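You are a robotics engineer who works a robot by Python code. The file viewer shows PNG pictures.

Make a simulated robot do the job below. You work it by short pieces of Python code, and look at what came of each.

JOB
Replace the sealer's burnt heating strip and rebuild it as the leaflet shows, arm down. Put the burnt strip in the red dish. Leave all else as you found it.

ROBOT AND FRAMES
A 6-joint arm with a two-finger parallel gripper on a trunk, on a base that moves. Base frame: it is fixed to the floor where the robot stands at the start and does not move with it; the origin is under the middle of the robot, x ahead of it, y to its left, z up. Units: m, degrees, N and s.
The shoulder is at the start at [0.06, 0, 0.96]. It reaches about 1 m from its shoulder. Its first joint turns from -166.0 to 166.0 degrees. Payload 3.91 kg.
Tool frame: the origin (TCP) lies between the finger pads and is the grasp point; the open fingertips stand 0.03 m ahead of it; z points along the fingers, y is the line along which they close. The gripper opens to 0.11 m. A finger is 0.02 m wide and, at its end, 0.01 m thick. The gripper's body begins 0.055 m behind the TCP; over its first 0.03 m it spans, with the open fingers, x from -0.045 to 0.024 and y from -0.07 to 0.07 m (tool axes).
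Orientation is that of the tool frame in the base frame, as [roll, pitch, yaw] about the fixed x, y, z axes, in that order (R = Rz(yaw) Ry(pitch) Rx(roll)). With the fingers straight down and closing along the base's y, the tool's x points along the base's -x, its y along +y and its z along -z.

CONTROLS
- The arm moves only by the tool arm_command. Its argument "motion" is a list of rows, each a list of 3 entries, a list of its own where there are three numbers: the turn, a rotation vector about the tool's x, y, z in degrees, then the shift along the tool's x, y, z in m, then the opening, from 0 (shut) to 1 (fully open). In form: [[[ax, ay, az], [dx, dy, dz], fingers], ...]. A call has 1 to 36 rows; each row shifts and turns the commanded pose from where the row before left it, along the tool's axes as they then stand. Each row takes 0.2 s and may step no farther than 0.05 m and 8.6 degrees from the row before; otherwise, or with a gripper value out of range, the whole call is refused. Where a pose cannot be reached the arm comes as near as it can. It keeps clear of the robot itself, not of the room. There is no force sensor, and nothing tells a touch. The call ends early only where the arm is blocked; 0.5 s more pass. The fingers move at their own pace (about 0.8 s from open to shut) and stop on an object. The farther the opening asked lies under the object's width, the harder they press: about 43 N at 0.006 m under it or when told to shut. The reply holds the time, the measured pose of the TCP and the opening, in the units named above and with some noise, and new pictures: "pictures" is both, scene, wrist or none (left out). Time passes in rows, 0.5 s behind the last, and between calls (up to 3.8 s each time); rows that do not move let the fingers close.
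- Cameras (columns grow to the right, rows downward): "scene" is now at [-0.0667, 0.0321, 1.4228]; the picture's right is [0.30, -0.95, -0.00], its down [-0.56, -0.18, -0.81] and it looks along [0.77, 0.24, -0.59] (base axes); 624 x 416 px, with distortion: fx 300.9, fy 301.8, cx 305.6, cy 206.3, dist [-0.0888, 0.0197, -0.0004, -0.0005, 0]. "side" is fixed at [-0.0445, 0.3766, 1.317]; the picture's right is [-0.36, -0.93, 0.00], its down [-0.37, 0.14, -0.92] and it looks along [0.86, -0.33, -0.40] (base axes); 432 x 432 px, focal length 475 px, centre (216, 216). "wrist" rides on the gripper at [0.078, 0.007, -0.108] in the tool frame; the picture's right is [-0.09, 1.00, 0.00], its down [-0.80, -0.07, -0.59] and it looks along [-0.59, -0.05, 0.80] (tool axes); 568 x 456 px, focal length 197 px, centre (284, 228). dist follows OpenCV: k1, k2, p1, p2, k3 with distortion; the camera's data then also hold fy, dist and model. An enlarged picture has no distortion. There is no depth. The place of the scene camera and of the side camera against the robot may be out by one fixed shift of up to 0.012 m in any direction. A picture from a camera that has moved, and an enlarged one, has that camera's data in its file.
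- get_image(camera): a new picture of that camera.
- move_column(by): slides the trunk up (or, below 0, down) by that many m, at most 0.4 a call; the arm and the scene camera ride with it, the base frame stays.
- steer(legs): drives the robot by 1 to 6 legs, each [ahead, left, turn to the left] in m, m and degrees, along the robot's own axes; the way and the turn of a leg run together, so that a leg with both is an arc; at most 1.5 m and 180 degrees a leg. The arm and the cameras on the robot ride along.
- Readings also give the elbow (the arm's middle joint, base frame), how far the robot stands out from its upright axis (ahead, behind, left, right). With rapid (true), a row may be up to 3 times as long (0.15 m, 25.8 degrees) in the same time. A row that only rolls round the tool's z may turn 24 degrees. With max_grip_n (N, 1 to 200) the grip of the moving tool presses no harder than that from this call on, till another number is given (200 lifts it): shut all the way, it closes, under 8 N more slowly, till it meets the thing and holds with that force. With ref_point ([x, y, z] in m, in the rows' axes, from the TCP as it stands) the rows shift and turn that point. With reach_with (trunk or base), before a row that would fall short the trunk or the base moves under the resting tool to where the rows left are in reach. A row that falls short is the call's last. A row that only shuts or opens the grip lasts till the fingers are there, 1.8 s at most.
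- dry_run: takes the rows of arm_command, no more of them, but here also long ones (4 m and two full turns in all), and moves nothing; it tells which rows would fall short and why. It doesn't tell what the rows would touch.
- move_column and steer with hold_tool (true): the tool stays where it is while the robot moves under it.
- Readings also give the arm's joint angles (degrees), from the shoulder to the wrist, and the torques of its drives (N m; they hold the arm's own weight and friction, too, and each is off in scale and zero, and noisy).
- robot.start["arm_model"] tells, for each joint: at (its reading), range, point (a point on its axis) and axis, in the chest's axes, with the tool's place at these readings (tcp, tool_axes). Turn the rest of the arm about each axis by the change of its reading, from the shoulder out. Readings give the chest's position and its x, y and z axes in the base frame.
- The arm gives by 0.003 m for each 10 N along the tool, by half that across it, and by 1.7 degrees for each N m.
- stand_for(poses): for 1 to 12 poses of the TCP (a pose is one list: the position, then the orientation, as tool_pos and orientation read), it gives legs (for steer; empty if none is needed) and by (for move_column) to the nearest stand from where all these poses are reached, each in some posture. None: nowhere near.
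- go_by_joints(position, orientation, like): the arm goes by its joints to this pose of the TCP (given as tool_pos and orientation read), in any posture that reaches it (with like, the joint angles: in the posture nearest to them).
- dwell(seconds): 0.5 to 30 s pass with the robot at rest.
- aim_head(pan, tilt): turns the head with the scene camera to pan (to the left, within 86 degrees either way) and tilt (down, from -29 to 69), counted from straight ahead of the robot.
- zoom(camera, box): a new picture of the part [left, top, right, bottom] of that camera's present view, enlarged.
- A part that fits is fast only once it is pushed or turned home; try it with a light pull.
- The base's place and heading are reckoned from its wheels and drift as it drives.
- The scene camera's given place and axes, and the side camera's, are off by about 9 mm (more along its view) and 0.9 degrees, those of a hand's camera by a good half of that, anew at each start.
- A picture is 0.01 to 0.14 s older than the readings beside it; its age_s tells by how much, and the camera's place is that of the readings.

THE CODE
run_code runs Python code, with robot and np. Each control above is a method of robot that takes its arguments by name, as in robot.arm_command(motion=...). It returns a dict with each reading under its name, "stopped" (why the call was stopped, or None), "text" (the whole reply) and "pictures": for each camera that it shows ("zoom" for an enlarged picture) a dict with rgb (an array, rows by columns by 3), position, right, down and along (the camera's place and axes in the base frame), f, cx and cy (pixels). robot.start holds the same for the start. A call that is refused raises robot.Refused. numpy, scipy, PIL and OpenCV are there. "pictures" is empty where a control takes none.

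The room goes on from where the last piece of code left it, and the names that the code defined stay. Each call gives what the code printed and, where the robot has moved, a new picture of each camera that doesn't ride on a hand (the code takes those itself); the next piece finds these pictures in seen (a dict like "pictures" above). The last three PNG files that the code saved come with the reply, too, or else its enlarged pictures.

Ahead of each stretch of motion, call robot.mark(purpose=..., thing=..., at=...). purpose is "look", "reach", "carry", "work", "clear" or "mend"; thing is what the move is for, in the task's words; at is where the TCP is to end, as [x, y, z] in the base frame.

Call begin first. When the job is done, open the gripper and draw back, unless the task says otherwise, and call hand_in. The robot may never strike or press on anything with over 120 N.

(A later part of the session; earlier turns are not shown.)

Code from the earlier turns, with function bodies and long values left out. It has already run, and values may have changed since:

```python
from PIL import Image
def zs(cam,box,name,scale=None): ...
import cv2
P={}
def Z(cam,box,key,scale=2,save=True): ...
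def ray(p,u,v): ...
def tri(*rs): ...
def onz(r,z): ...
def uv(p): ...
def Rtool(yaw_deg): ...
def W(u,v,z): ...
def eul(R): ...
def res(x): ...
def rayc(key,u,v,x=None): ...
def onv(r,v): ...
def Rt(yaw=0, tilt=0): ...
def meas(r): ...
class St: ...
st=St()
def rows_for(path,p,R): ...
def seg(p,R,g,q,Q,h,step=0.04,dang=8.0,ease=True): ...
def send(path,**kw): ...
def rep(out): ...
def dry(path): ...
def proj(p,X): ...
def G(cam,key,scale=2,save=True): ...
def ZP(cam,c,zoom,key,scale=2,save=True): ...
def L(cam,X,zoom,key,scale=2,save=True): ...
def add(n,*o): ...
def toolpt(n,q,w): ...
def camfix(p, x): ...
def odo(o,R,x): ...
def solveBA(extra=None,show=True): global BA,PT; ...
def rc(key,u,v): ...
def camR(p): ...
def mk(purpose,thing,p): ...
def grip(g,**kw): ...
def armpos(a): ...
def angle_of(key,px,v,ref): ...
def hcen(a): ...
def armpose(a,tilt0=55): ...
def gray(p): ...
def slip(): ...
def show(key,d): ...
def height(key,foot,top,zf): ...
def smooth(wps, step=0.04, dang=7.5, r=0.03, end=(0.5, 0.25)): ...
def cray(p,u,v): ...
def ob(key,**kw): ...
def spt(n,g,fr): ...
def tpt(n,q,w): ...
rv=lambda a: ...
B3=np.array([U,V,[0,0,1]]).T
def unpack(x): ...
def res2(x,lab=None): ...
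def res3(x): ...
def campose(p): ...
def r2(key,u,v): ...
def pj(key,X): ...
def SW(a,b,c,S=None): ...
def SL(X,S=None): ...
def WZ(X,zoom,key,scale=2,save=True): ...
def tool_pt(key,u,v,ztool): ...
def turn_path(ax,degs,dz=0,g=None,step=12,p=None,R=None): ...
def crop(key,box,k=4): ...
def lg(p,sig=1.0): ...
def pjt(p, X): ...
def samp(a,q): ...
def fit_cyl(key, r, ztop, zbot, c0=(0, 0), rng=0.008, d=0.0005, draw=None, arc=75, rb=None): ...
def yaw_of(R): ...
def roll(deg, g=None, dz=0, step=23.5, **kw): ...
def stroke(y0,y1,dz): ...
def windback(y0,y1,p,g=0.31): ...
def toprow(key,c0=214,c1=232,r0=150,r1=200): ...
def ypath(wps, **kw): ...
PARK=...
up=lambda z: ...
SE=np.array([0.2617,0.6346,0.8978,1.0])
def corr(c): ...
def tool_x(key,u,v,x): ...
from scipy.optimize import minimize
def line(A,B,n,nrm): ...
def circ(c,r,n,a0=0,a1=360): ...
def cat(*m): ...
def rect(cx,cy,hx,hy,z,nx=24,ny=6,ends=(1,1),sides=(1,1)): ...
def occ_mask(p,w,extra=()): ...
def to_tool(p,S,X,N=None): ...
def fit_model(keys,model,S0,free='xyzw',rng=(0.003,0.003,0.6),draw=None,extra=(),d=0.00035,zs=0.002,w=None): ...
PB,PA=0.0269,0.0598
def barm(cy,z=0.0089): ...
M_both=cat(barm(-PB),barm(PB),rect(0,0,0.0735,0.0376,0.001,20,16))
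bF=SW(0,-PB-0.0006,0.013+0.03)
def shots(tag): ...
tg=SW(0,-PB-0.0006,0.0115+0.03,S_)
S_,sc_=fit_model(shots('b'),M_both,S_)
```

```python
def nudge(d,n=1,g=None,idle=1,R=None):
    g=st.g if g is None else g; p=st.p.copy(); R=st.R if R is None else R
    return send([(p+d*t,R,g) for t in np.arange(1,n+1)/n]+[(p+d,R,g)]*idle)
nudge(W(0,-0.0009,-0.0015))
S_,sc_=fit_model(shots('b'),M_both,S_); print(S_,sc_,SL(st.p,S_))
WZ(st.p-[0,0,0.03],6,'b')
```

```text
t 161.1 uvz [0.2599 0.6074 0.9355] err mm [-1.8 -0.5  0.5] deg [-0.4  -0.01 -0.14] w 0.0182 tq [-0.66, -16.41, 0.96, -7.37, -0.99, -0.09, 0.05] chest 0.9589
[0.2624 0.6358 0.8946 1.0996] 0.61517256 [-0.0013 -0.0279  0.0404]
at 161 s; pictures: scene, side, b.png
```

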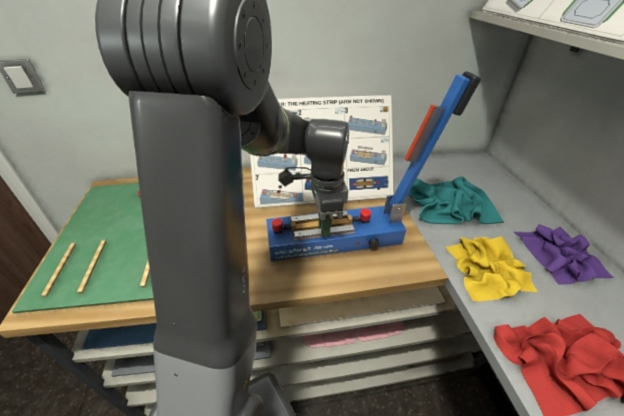

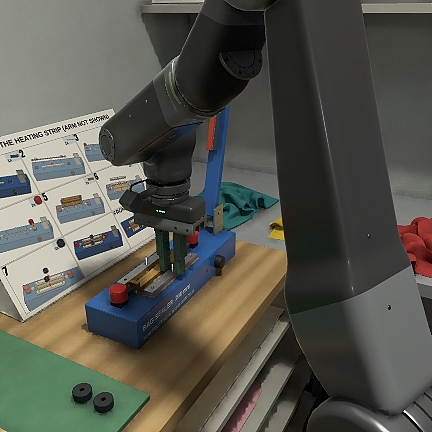

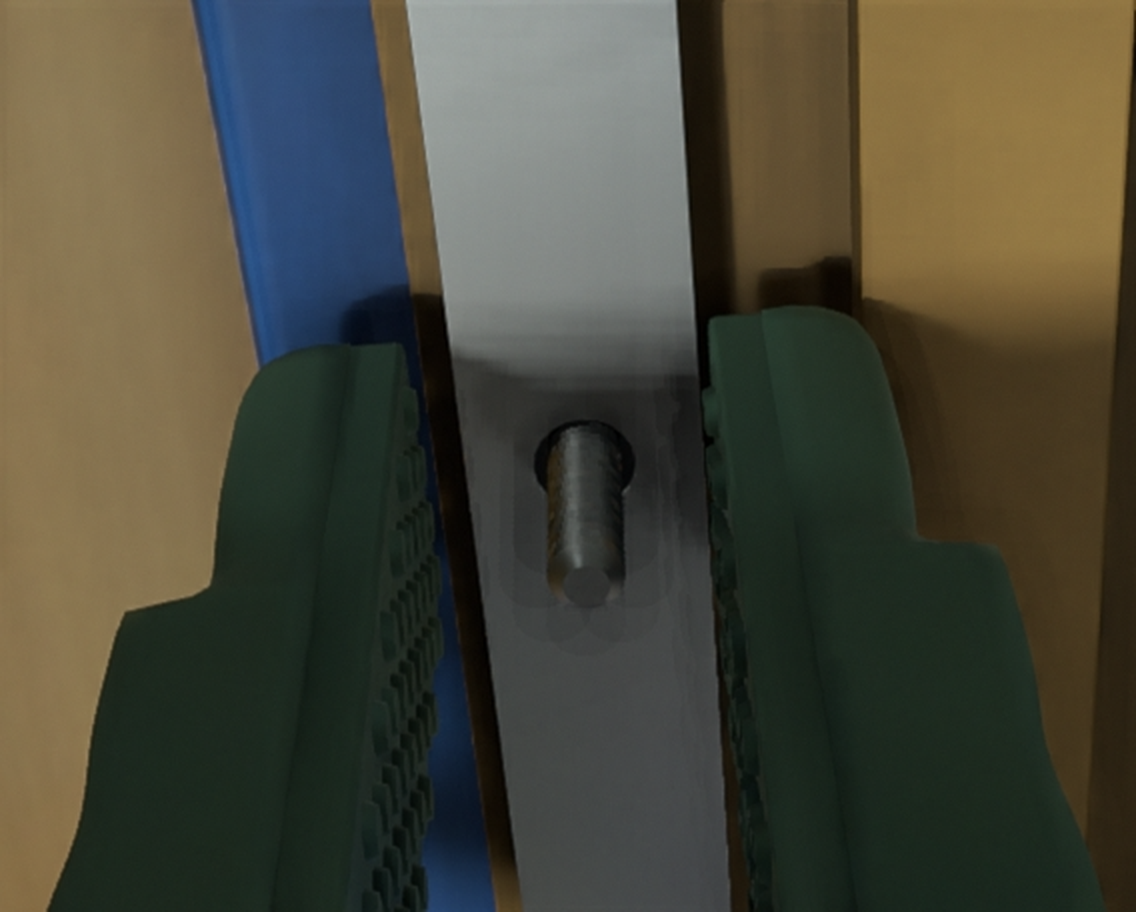

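```python
nudge(W(0,0.0002,-0.004),n=2)
S1=S_.copy(); S_,sc_=fit_model(shots('b'),M_both,S_); print(S_,sc_,SL(st.p,S_))
WZ(st.p-[0,0,0.03],6,'b')
L('side',st.p-up(0.028),6,'c')
```

```text
t 162.0 uvz [0.2596 0.6079 0.9307] err mm [-2.1 -0.2 -0.3] deg [-0.4  -0.01 -0.14] w 0.0181 tq [-0.56, -16.3, 0.95, -7.54, -0.89, -0.17, -0.02] chest 0.9588
[0.2631 0.6355 0.8941 1.1025] 0.6292982 [-0.002  -0.0274  0.0369]
at 162 s; pictures: scene, side, b.png, c.png
```

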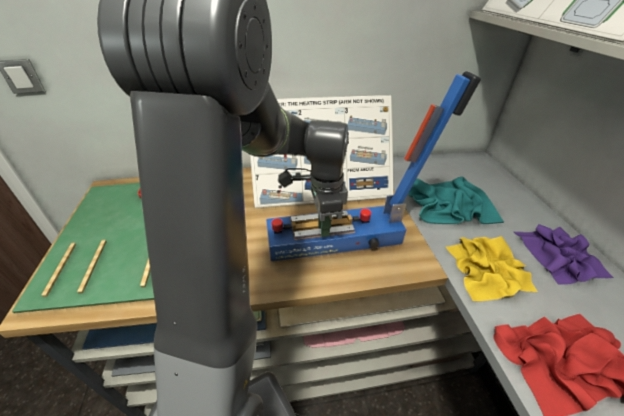

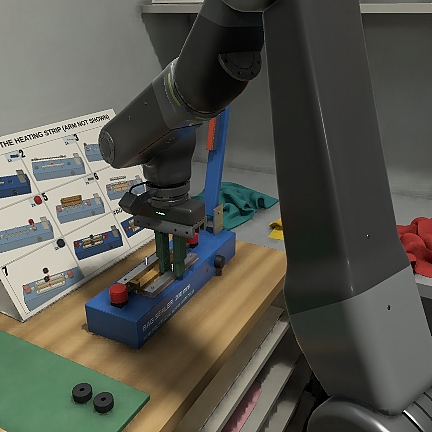

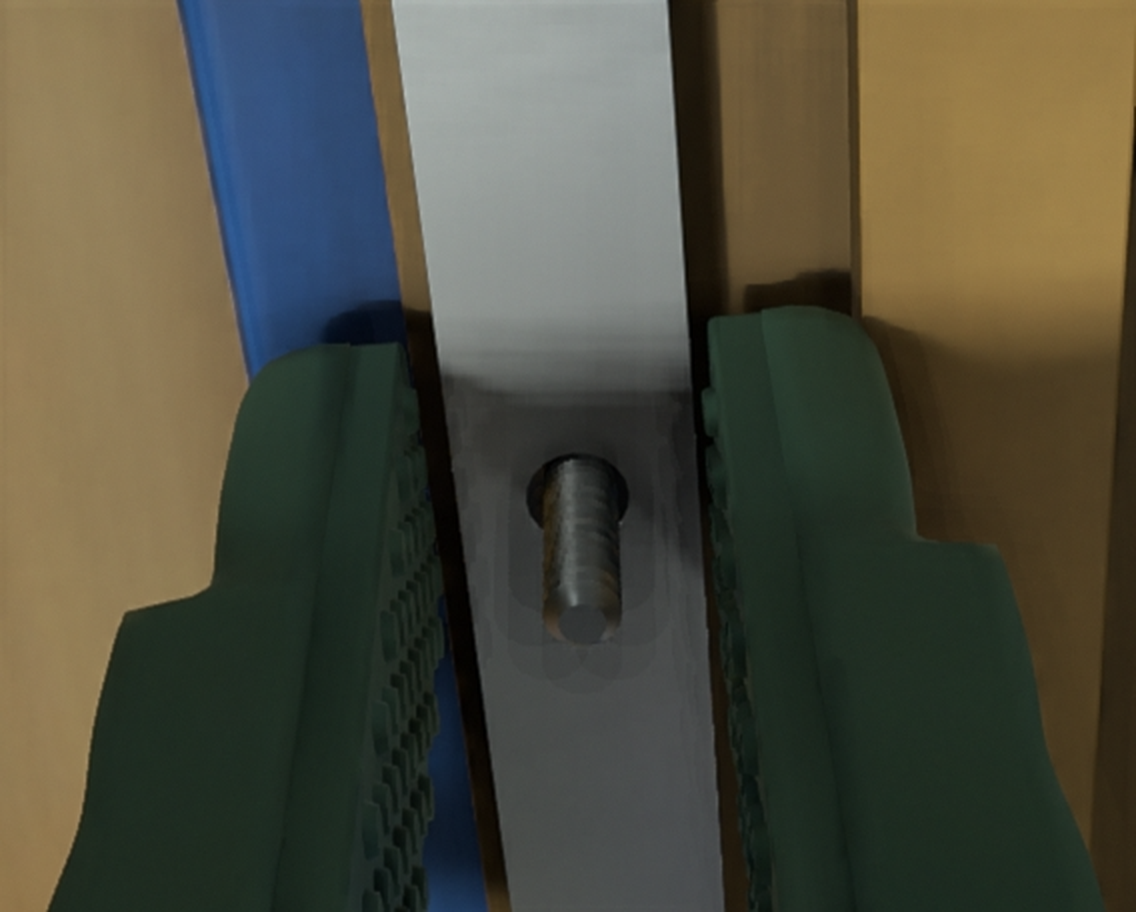

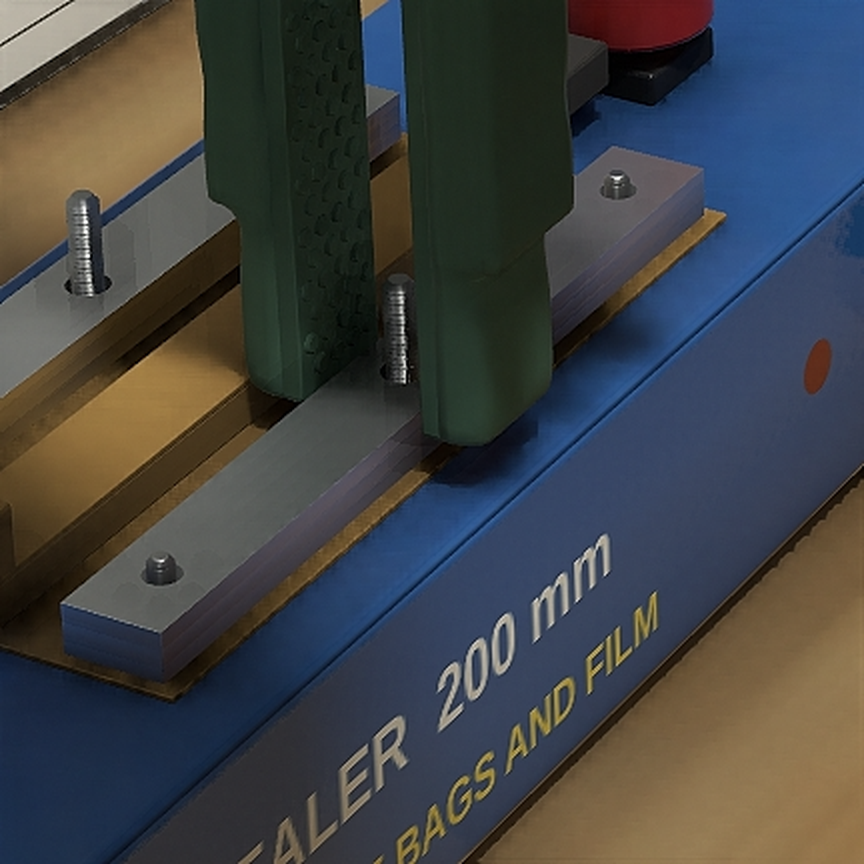

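```python
nudge(W(0.0003,-0.0001,-0.003),n=2,idle=0)
grip(0,max_grip_n=20)
S_,sc_=fit_model(shots('bFg'),M_both,S_); print(S_,sc_,SL(st.p,S_)); bF_g=(st.p.copy(),st.R.copy(),S_.copy())
mk('carry',"the front clamp bar",W(-0.125,0.57,0.895))
nudge(up(0.006),n=3)
WZ(st.p-[0,0,0.03],3,'b')
L('side',st.p-up(0.028),5,'c')
```

```text
t 162.8 uvz [0.2604 0.6087 0.9276] err mm [-1.6  0.7 -0.4] deg [-0.4  -0.01 -0.14] w 0.0181 tq [-1.07, -16.95, 1.04, -7.18, -0.9, -0.34, 0.08] chest 0.9589
t 163.7 uvz [0.2604 0.6095 0.9273] err mm [-1.6  1.5 -0.7] deg [-0.2  -0.1  -0.04] w 0.0155 tq [-0.6, -16.71, 1.01, -6.75, -0.71, -0.01, 0.02] chest 0.9589
[0.2631 0.635  0.8965 1.1125] 0.5986783 [-0.0016 -0.027   0.0315]
t 164.9 uvz [0.2602 0.6083 0.9324] err mm [-1.8  0.3 -1.6] deg [-0.2  -0.1   0.06] w 0.0155 tq [-0.56, -17.55, 1.01, -7.33, -1.06, 0.01, 0.02] chest 0.9589
at 165 s; pictures: scene, side, b.png, c.png
```

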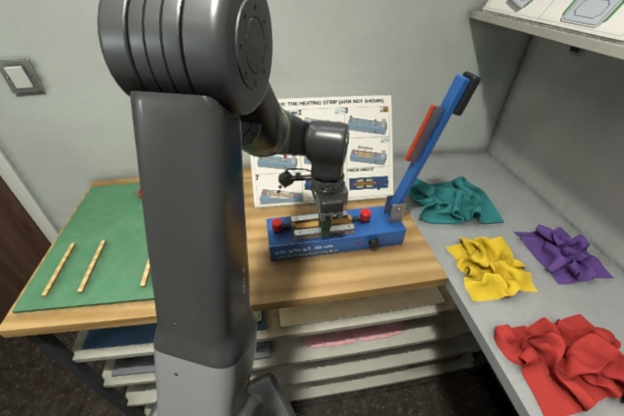

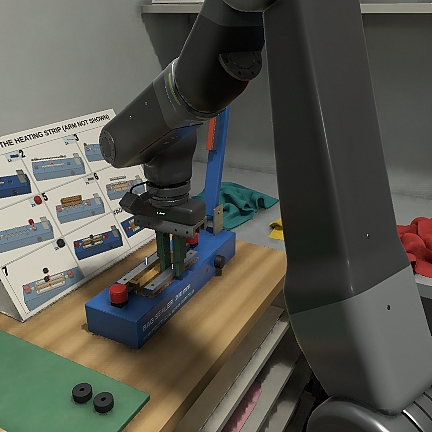

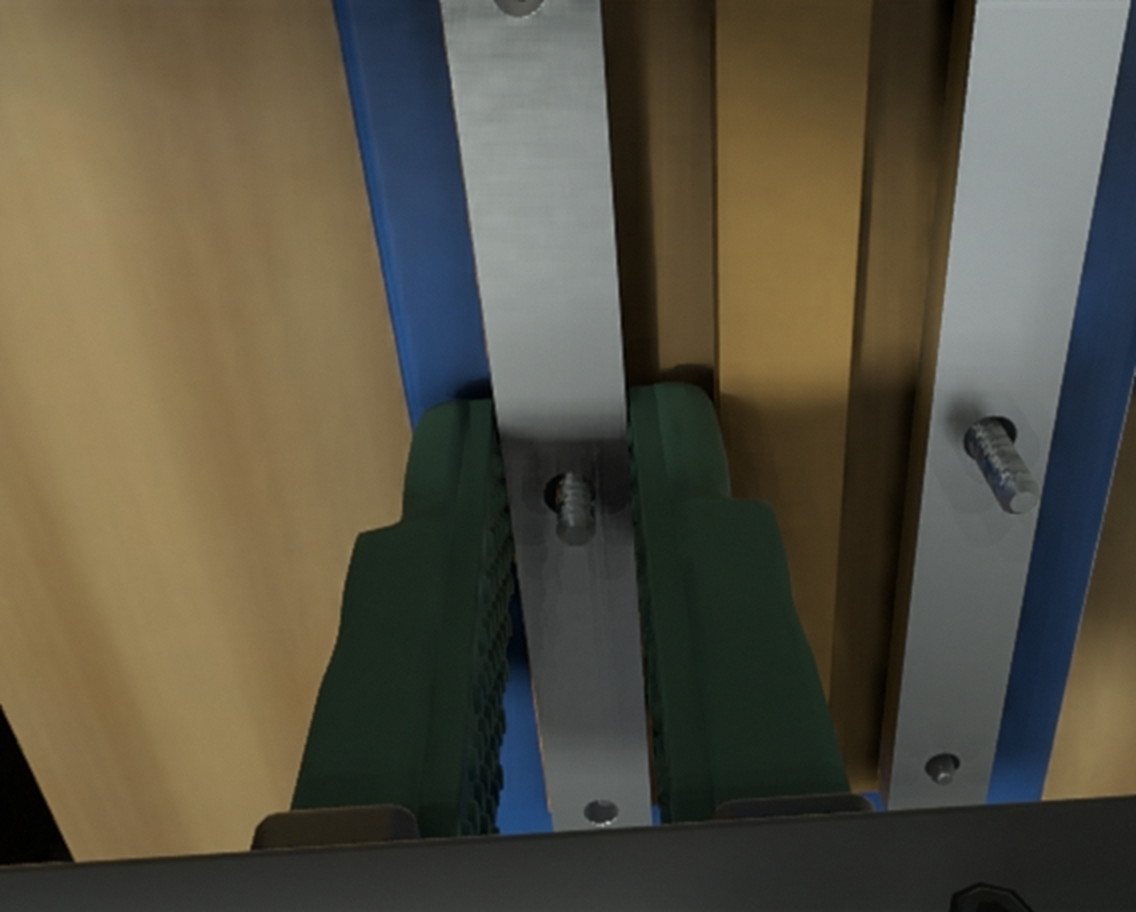

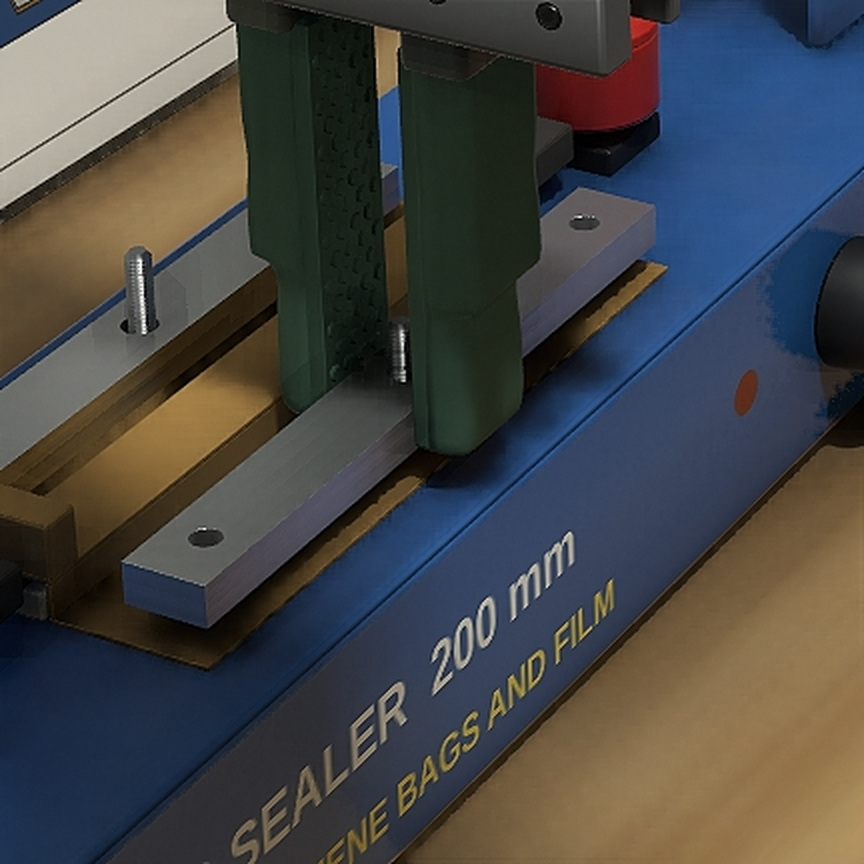

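```python
for n,px in {'r1f':(122,594),'r1b':(326,268),'r2f':(362,566),'r2b':(527,249),'r3f':(767,518),'r3b':(865,215),'r4f':(989,491),'r4b':(1050,197)}.items(): print(n,uv(onz(r2('sE2',*px),0.857)))
f_=onz(r2('sE2',989,502),0.850); print('rail height',onv(r2('sE2',989,491),uv(f_)[1])[2]-0.85)
for n,(px,z) in {'eyeL':((235,556),0.860),'eyeR':((1000,488),0.860),'dishFLtop':((165,400),0.87),'dishFRtop':((1120,325),0.87),'dishBL':((235,258),0.87),'dishBR':((1122,192),0.87),'dishFbot':((640,415),0.85)}.items(): print(n,uv(onz(r2('sE1',*px),z)))
send([(st.p+up(z),st.R,0) for z in (0.004,0.009,0.015,0.02)]+[(st.p+up(0.02),st.R,0)])
shots('bFup')
st.yaw=1.05
RB1=W(-0.128,0.575,0)
send(ypath([(st.p+up(0.04),1.05,0),(RB1+up(0.99),0,0),(RB1+up(0.905),0,0)],r=[0.02,0.05]))
G('wrist','a')
```

```text
r1f [-0.3735  0.5437  0.857 ]
r1b [-0.3748  0.7038  0.857 ]
r2f [-0.2944  0.5434  0.857 ]
r2b [-0.2946  0.7032  0.857 ]
r3f [-0.1555  0.5433  0.857 ]
r3b [-0.1554  0.7034  0.857 ]
r4f [-0.0761  0.5435  0.857 ]
r4b [-0.0764  0.7031  0.857 ]
rail height 0.006548172535195573
eyeL [-0.2149  0.8118  0.86  ]
eyeR [0.0038 0.8117 0.86  ]
dishFLtop [-0.2489  0.8797  0.87  ]
dishFRtop [0.039  0.8776 0.87  ]
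dishBL [-0.2479  0.9573  0.87  ]
dishBR [0.0375 0.9559 0.87  ]
dishFbot [-0.1133  0.8787  0.85  ]
t 166.2 uvz [0.2599 0.606  0.9526] err mm [-2.  -2.  -1.4] deg [-0.2  -0.    0.06] w 0.0155 tq [-0.12, -16.24, 1.03, -8.19, -0.97, 0.08, 0.0] chest 0.9589
t 170.3 uvz [-0.1295  0.575   0.905 ] err mm [-1.5  0.   0. ] deg [-0.2  -0.3   0.21] w 0.0155 tq [-0.45, -14.53, 1.01, -6.56, -0.99, -0.03, 0.05] chest 0.9605
at 170 s; pictures: scene, side, a.png
```

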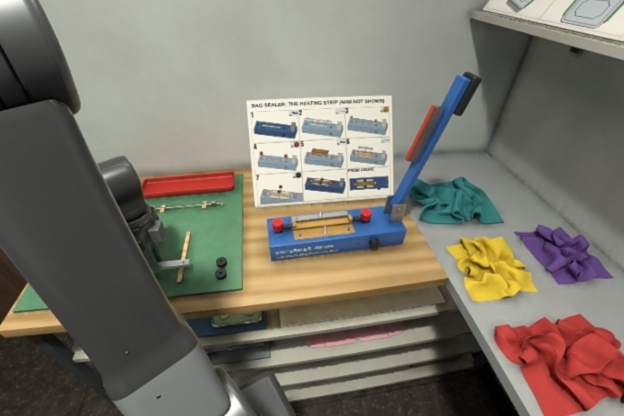

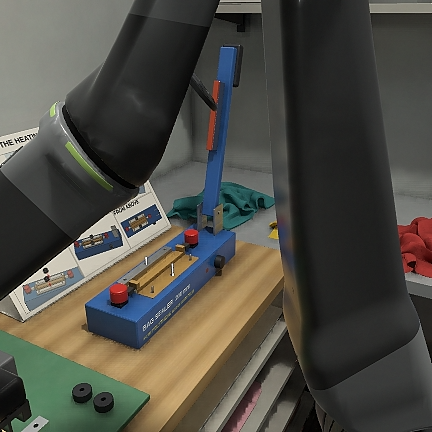

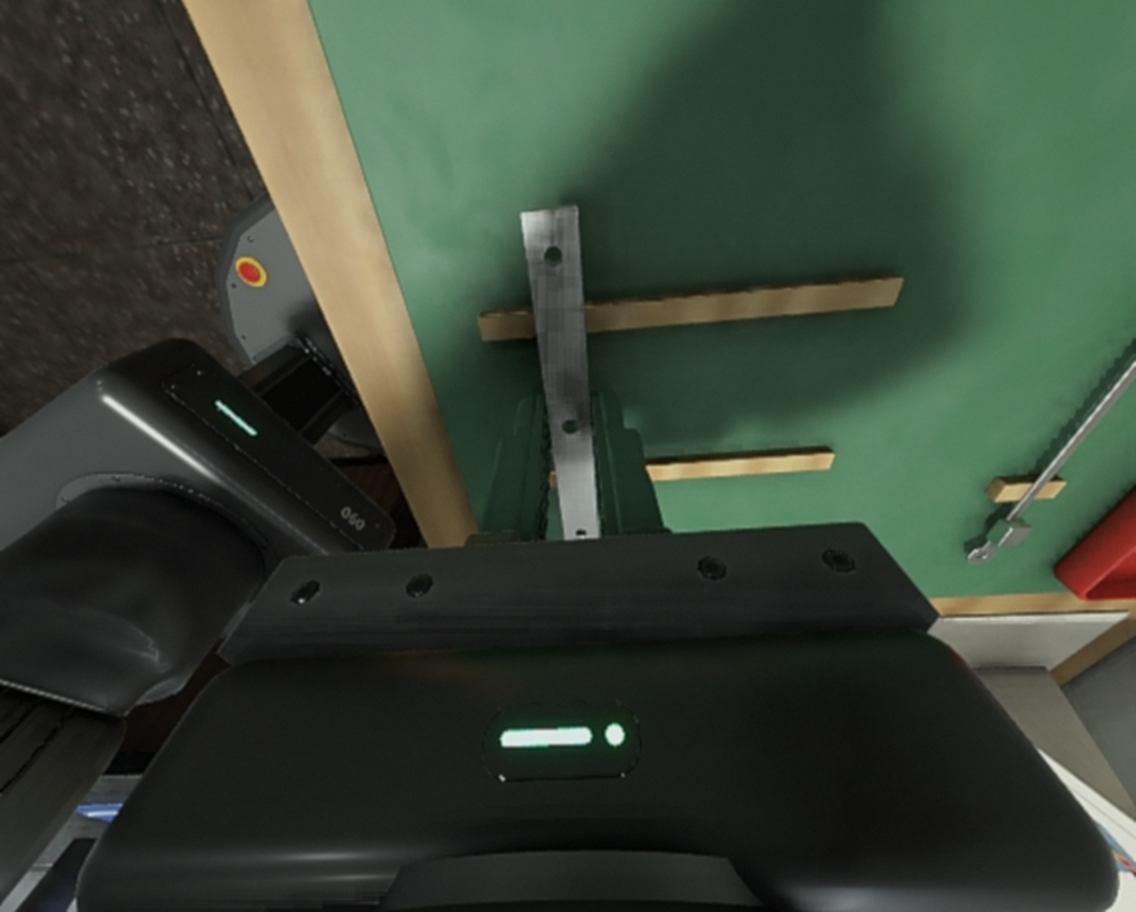

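```python
RB1=W(-0.117,0.577,0)
send([(RB1+W(-0.005,-0.001,0.900),st.R,0),(RB1+up(0.896),st.R,0),(RB1+up(0.893),st.R,0),(RB1+up(0.892),st.R,0),(RB1+up(0.892),st.R,0)])
def touch(zmin,step=0.0015):
    # lower until the hand stops following
    while st.p[2]-step>=zmin-1e-6:
        z0=st.mp[2]; t0=np.array(st.last['joint torques'])
        nudge(up(-step),idle=0)
        t1=np.array(st.last['joint torques'])
        if z0-st.mp[2]<step*0.3 and (t1[1]+t1[3])-(t0[1]+t0[3])>0.6: return True
    return False
print(touch(0.8855),st.p[2])
WZ(st.p+st.R@np.array([0.02,0,0.03]),2.2,'a')
L('scene',st.p+W(0.04,0,-0.03),6,'b')
```

```text
t 171.5 uvz [-0.1185  0.5763  0.8909] err mm [-1.5 -0.7 -1.1] deg [-0.2  -0.3   0.21] w 0.0155 tq [-0.61, -14.64, 0.96, -6.26, -0.98, -0.06, 0.07] chest 0.9605
t 172.1 uvz [-0.1193  0.5779  0.8891] err mm [-2.3  0.9 -1.4] deg [-0.2  -0.3   0.31] w 0.0155 tq [-0.01, -14.66, 1.0, -6.39, -0.89, -0.1, 0.0] chest 0.9605
t 172.5 uvz [-0.1196  0.5776  0.8875] err mm [-2.6  0.6 -1.5] deg [-0.2  -0.2   0.31] w 0.0155 tq [-0.38, -14.97, 0.9, -5.71, -0.97, 0.07, 0.09] chest 0.9605
t 172.8 uvz [-0.1194  0.5776  0.8875] err mm [-2.4  0.6 -0. ] deg [-0.2  -0.2   0.31] w 0.0155 tq [0.74, -12.39, 1.06, -5.27, -0.85, -0.02, -0.01] chest 0.9606
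True 0.8875000000000002
at 173 s; pictures: scene, side, a.png, b.png
```

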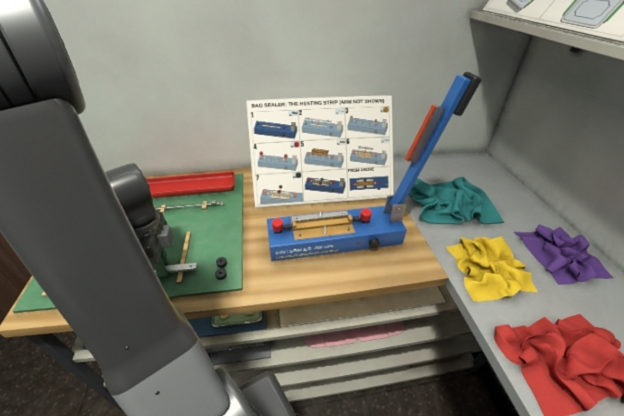

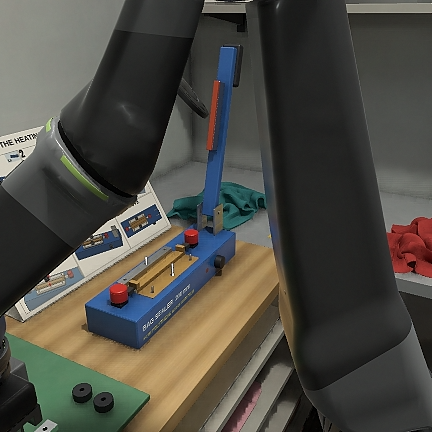

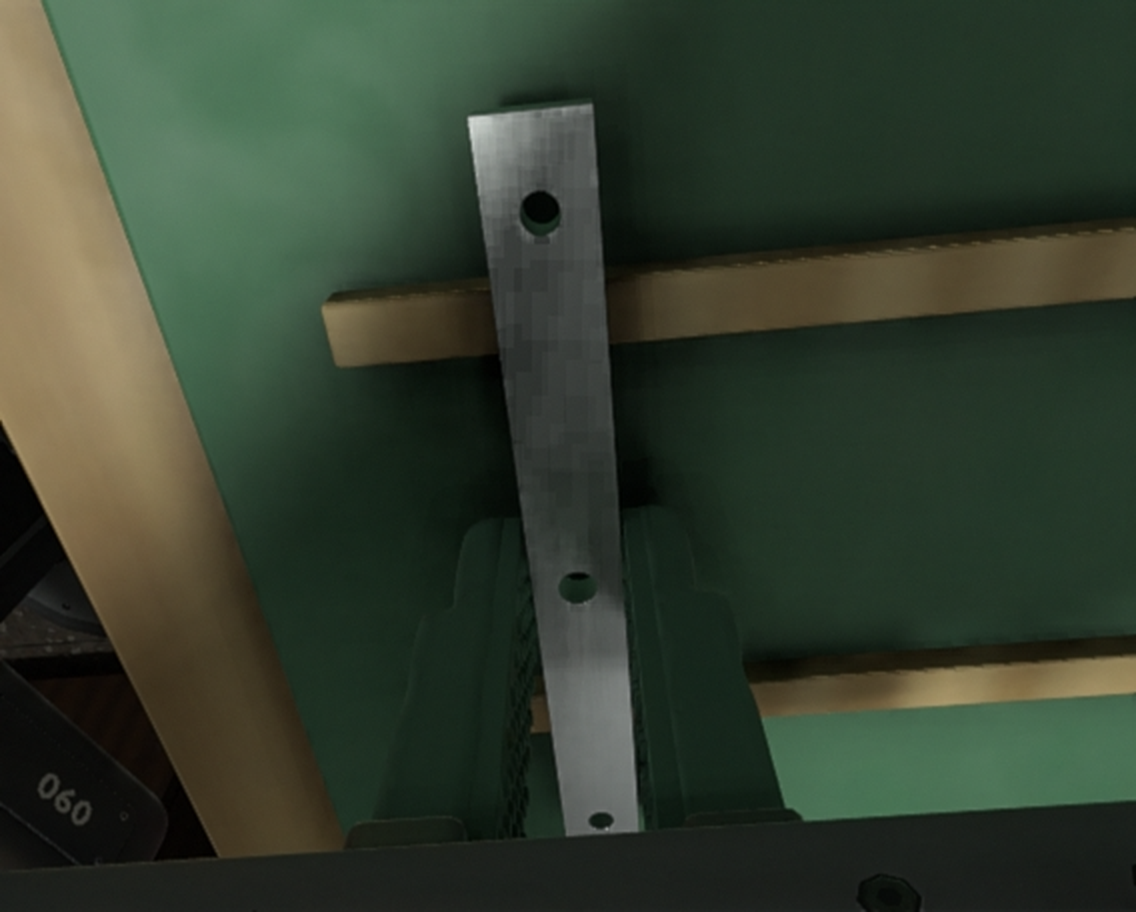

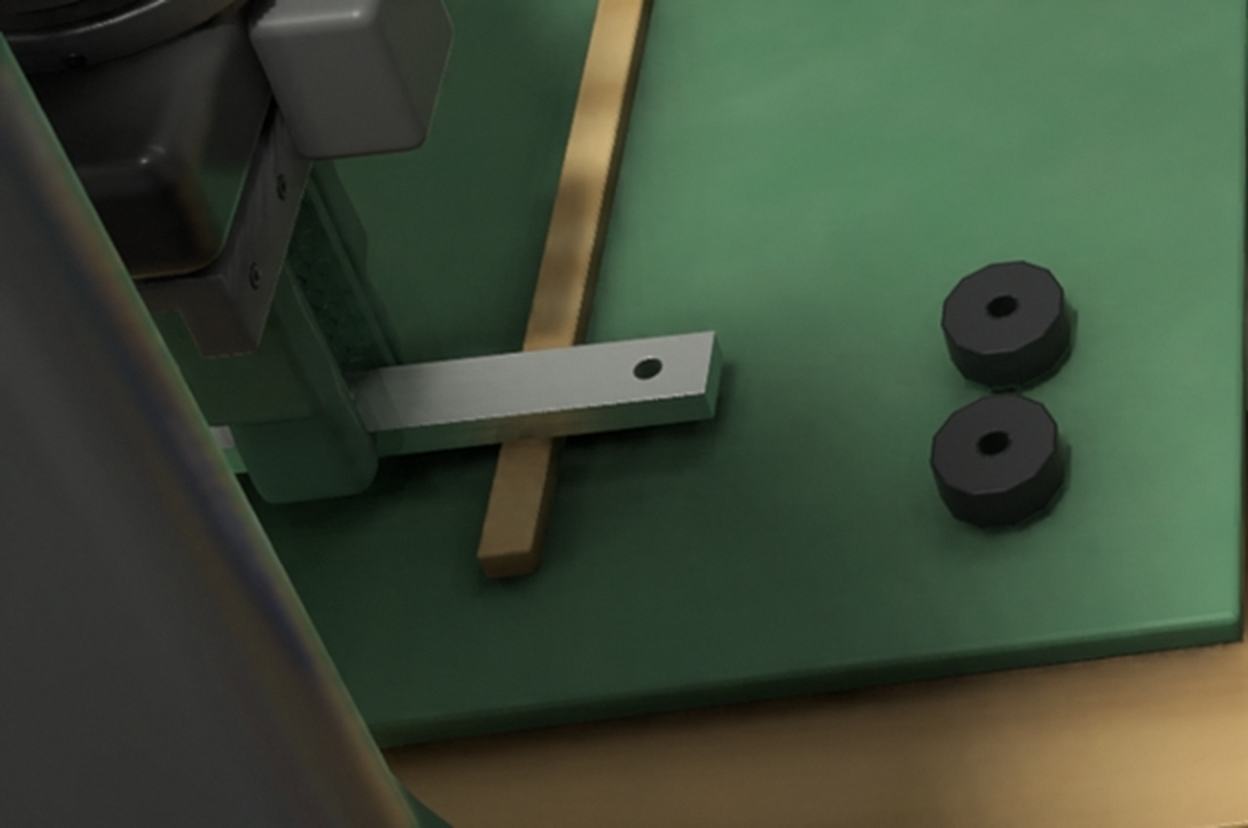

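```python
RAILZ=0.8888
mk('clear',"the front clamp bar",RB1+up(0.93))
send([(RB1+up(0.8888),st.R,0)]); grip(0.26)
shots('pk_bF')
SE=np.array([0.2622,0.6355,0.895,1.1])
bB=SW(0,PB+0.0006,0.0135+0.03)
mk('reach',"the back clamp bar",bB-up(0.009))
send(ypath([(RB1+up(0.99),0,0.26),(bB+W(-0.05,0,0.05),1.1,0.166),(bB+up(0.045),1.1,0.166),(bB,1.1,0.166)],r=[0.05,0.02,0.025])+[(bB,Rt(1.1),0.166)]*2)
def shots(tag,y=0.006):
    WZ(st.p+st.R@np.array([0.048,y,0.04]),3.6,tag+'1',save=False); WZ(st.p+st.R@np.array([-0.005,y,0.035]),3.6,tag+'2',save=False)
    for k in (tag+'1',tag+'2'): P[k]['w']=st.last['gripper_width']
    return [tag+'1',tag+'2']
M_B=cat(barm(PB),rect(0,0,0.0735,0.0376,0.001,30,20))
S_,sc_=fit_model(shots('b',-0.018),M_B,SE,draw='a.png'); print(S_,sc_,SL(st.p,S_))
WZ(st.p-[0,0,0.03],6,'b')
```

```text
t 173.2 uvz [-0.1182  0.5776  0.8881] err mm [-1.2  0.6 -0.7] deg [-0.2  -0.2   0.31] w 0.0155 tq [-0.55, -14.28, 1.03, -5.41, -0.85, 0.05, 0.07] chest 0.9605
t 174.1 uvz [-0.1179  0.5774  0.888 ] err mm [-0.9  0.4 -0.8] deg [-0.2  -0.3   0.31] w 0.0287 tq [-0.07, -15.11, 1.01, -6.47, -0.81, 0.06, -0.01] chest 0.9605
t 178.4 uvz [0.2588 0.6641 0.9381] err mm [-2.9  1.1 -0.4] deg [-0.1  -0.   -0.09] w 0.0185 tq [-0.69, -19.65, 1.02, -7.74, -1.03, 0.01, 0.07] chest 0.9599
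[0.2632 0.636  0.8956 1.1994] 0.56999755 [-0.0009  0.0271  0.0429]
at 178 s; pictures: scene, side, a.png, b.png
```

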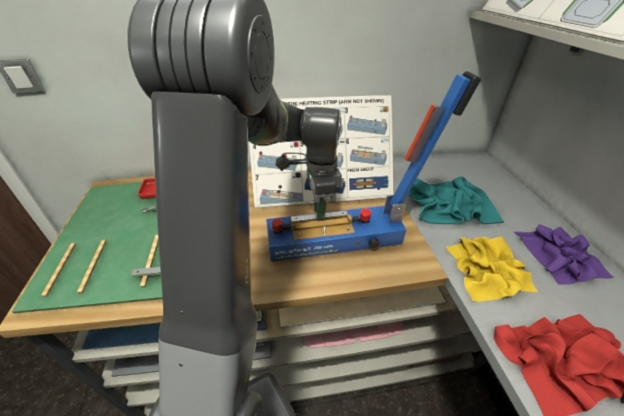

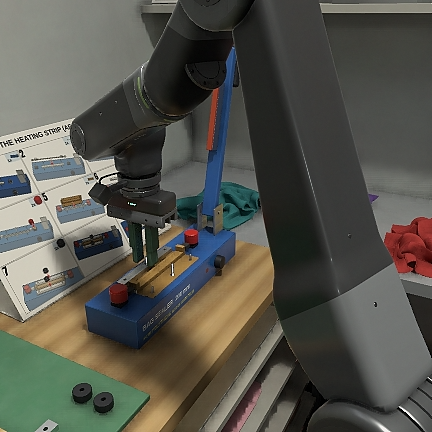

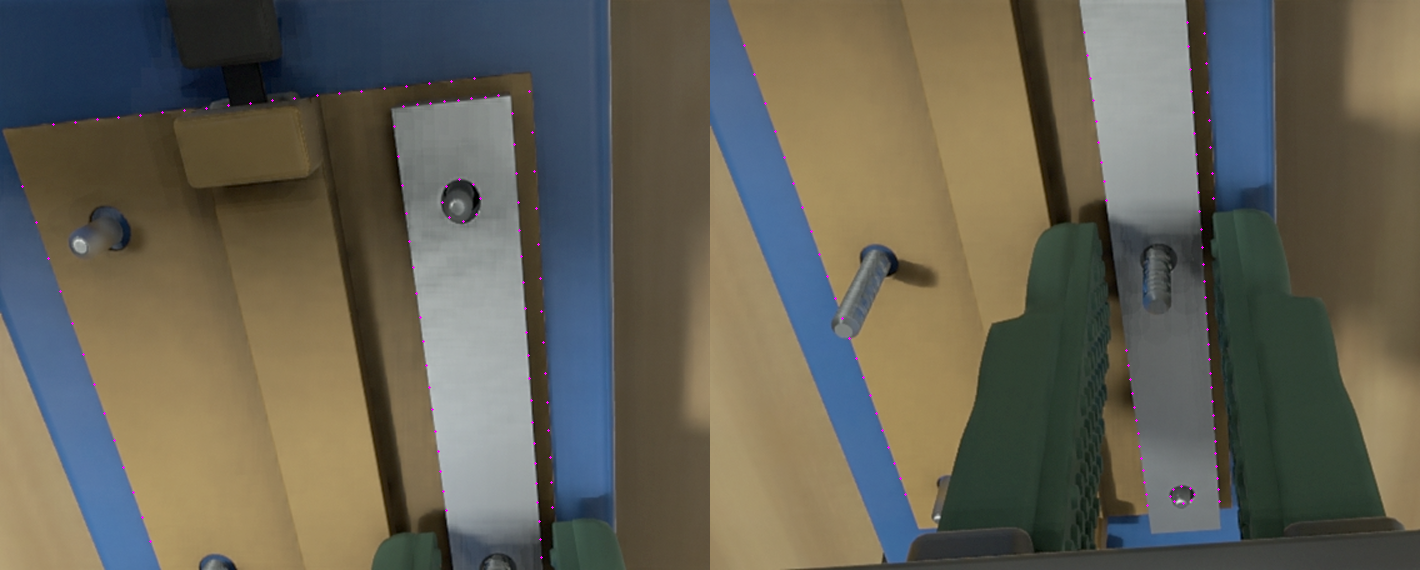

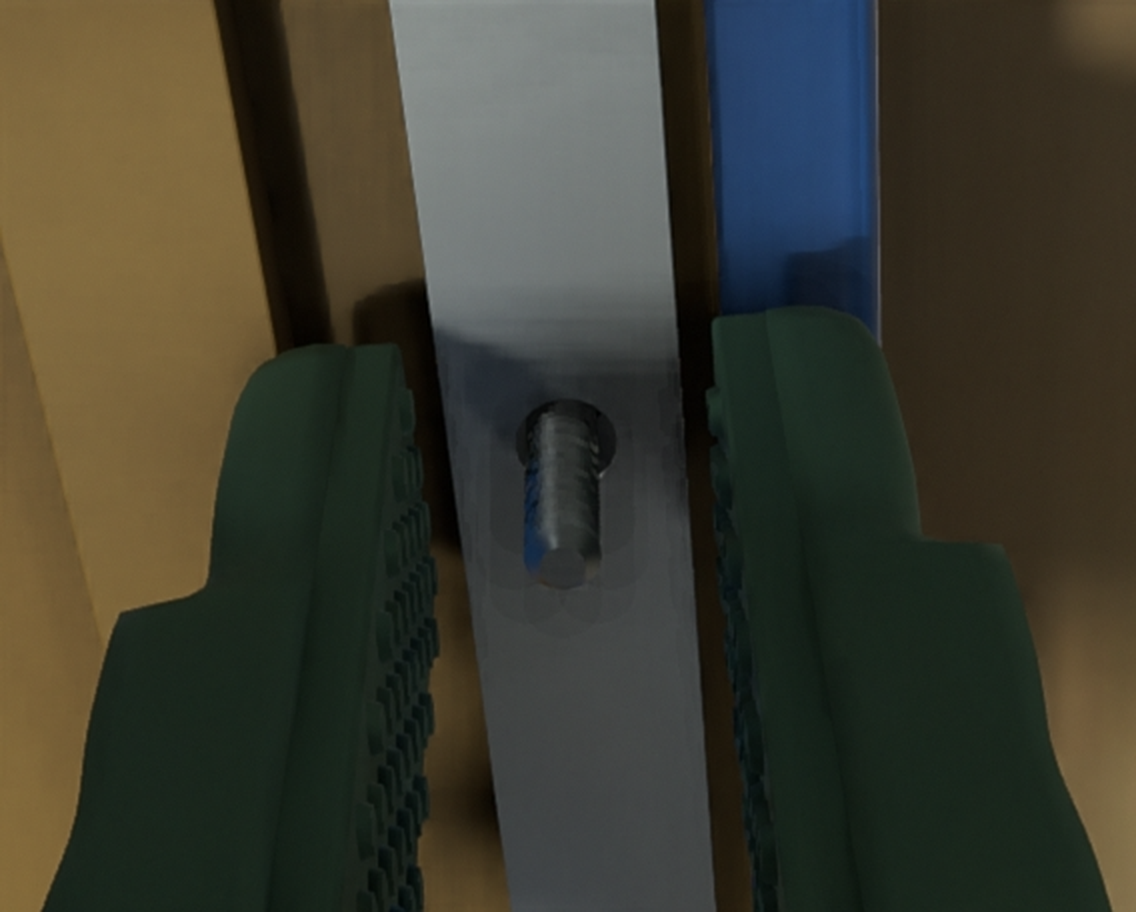

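```python
nudge(W(0,0.0006,-0.0026))
S_,sc_=fit_model(shots('b',-0.018),M_B,S_); q=SL(st.p,S_); print(S_,sc_,q)
e=PB+0.0008-q[1]; print('y error',e)
if abs(e)<0.0006:
    nudge(W(0,e*0.7,-0.0038),n=2)
    S_,sc_=fit_model(shots('b',-0.018),M_B,S_); q=SL(st.p,S_); print(S_,sc_,q)
WZ(st.p-[0,0,0.03],6,'b')
```

```text
t 179.2 uvz [0.2588 0.6641 0.9346] err mm [-2.9  0.5 -1.3] deg [-0.1  -0.   -0.09] w 0.0185 tq [-0.66, -19.56, 1.02, -7.56, -1.04, 0.0, 0.06] chest 0.9599
[0.2628 0.6356 0.8957 1.2024] 0.5759344 [-0.0006  0.028   0.0402]
y error -0.0002778339818137292
t 179.9 uvz [0.2599 0.6639 0.932 ] err mm [-1.8  0.5 -0.1] deg [-0.1  -0.   -0.09] w 0.0185 tq [-0.11, -17.44, 1.01, -7.31, -0.97, -0.01, 0.05] chest 0.96
[0.2627 0.636  0.8934 1.2094] 0.58121914 [-0.0004  0.0274  0.0387]
at 180 s; pictures: scene, side, b.png
```

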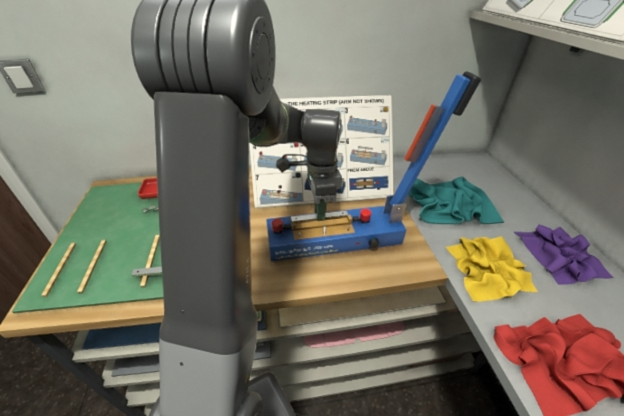

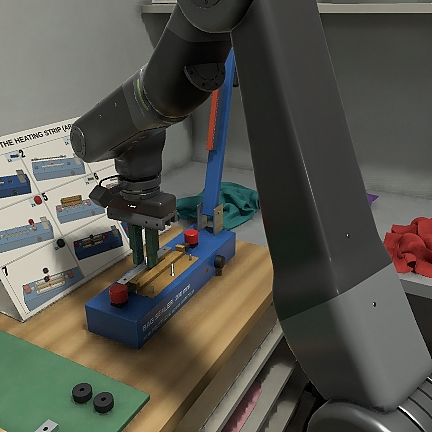

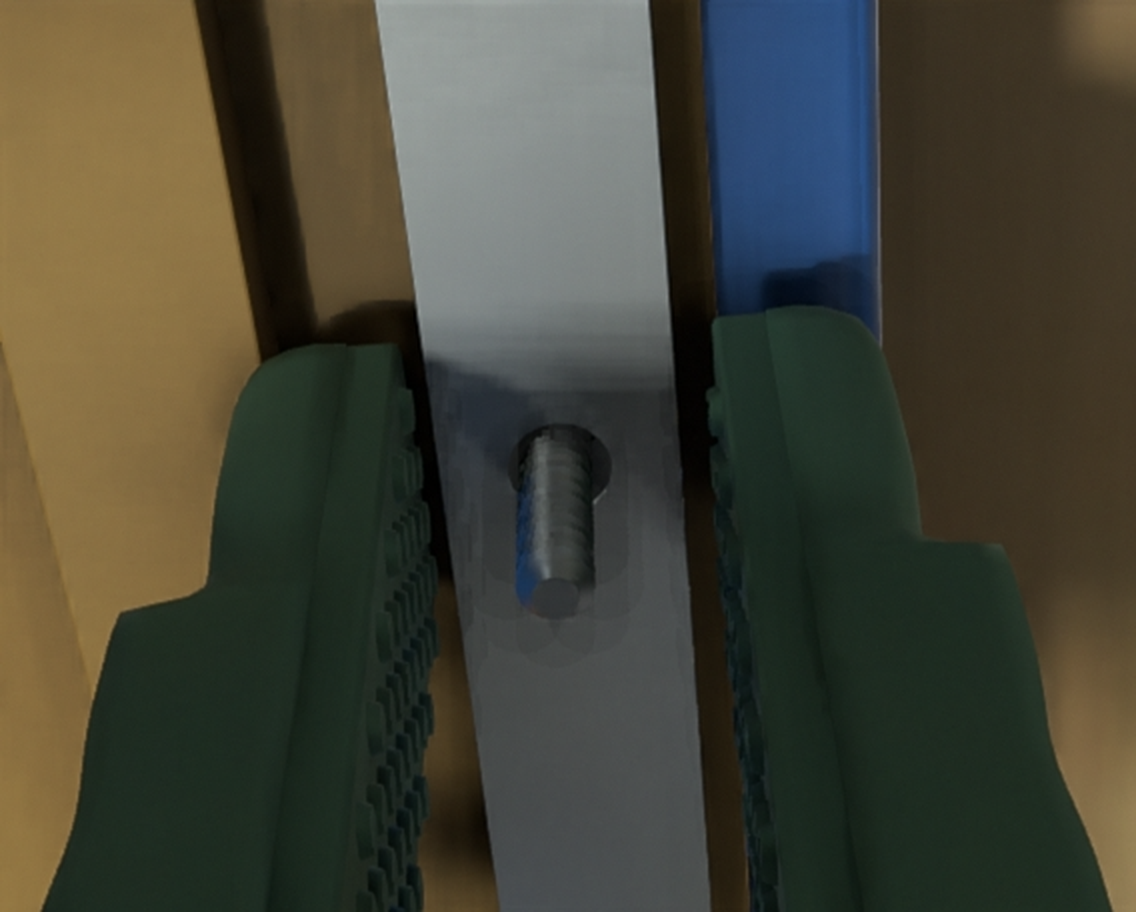

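```python
nudge(W(0,0.0008,0),idle=1)
S_,sc_=fit_model(shots('b',-0.018),M_B,S_); q=SL(st.p,S_); print(S_,sc_,q)
WZ(st.p-[0,0,0.03],6,'b')
```

```text
t 180.4 uvz [0.2598 0.6645 0.932 ] err mm [-1.8  0.3 -0.1] deg [-0.2  -0.   -0.09] w 0.0188 tq [-1.06, -17.82, 1.0, -7.81, -0.86, -0.24, 0.09] chest 0.9599
[0.2627 0.6367 0.8932 1.238 ] 0.5885273 [-0.0004  0.0276  0.0389]
at 180 s; pictures: scene, side, b.png
```

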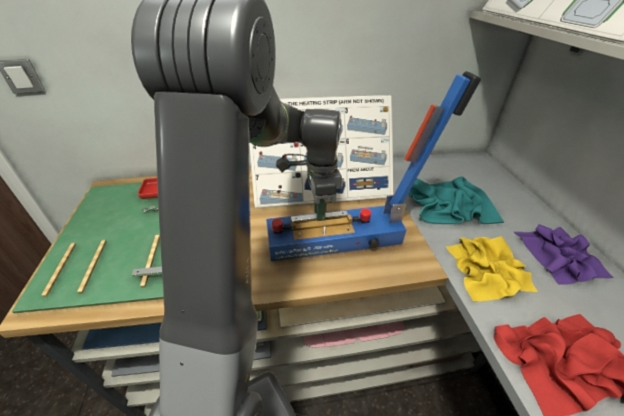

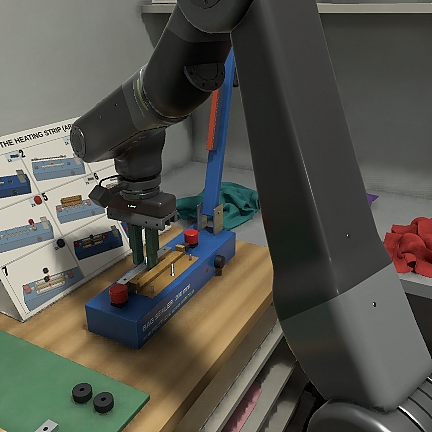

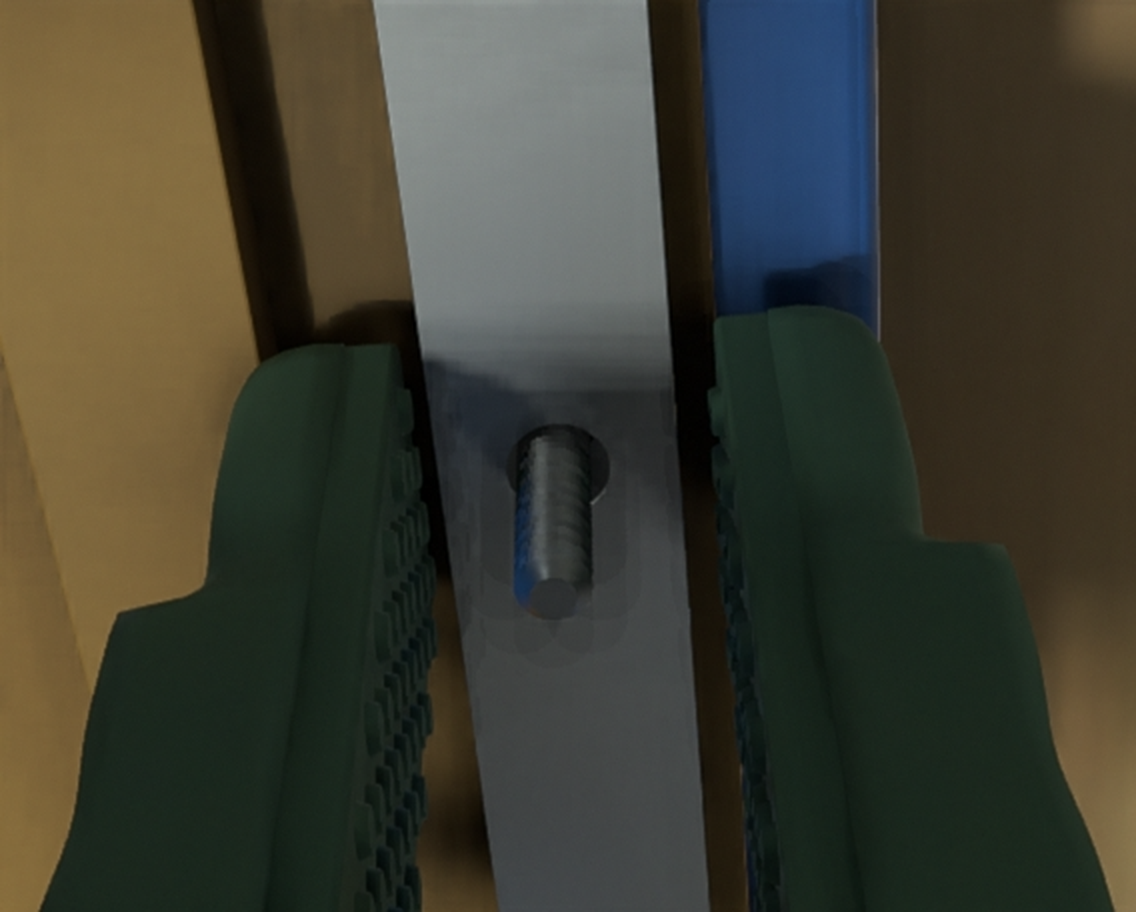

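```python
nudge(W(0,0.0,0.0022),idle=1)
S_,sc_=fit_model(shots('b',-0.018),M_B,S_); q=SL(st.p,S_); print(S_,sc_,q)
WZ(st.p-[0,0,0.03],6,'b')
```

```text
t 181.1 uvz [0.2616 0.6642 0.9339] err mm [-0.1  0.  -0.4] deg [-0.1  -0.   -0.09] w 0.0184 tq [-0.81, -19.81, 1.04, -7.61, -0.97, -0.1, 0.08] chest 0.9598
[0.2621 0.6363 0.8944 1.183 ] 0.57892334 [0.0001 0.0279 0.0399]
at 181 s; pictures: scene, side, b.png
```

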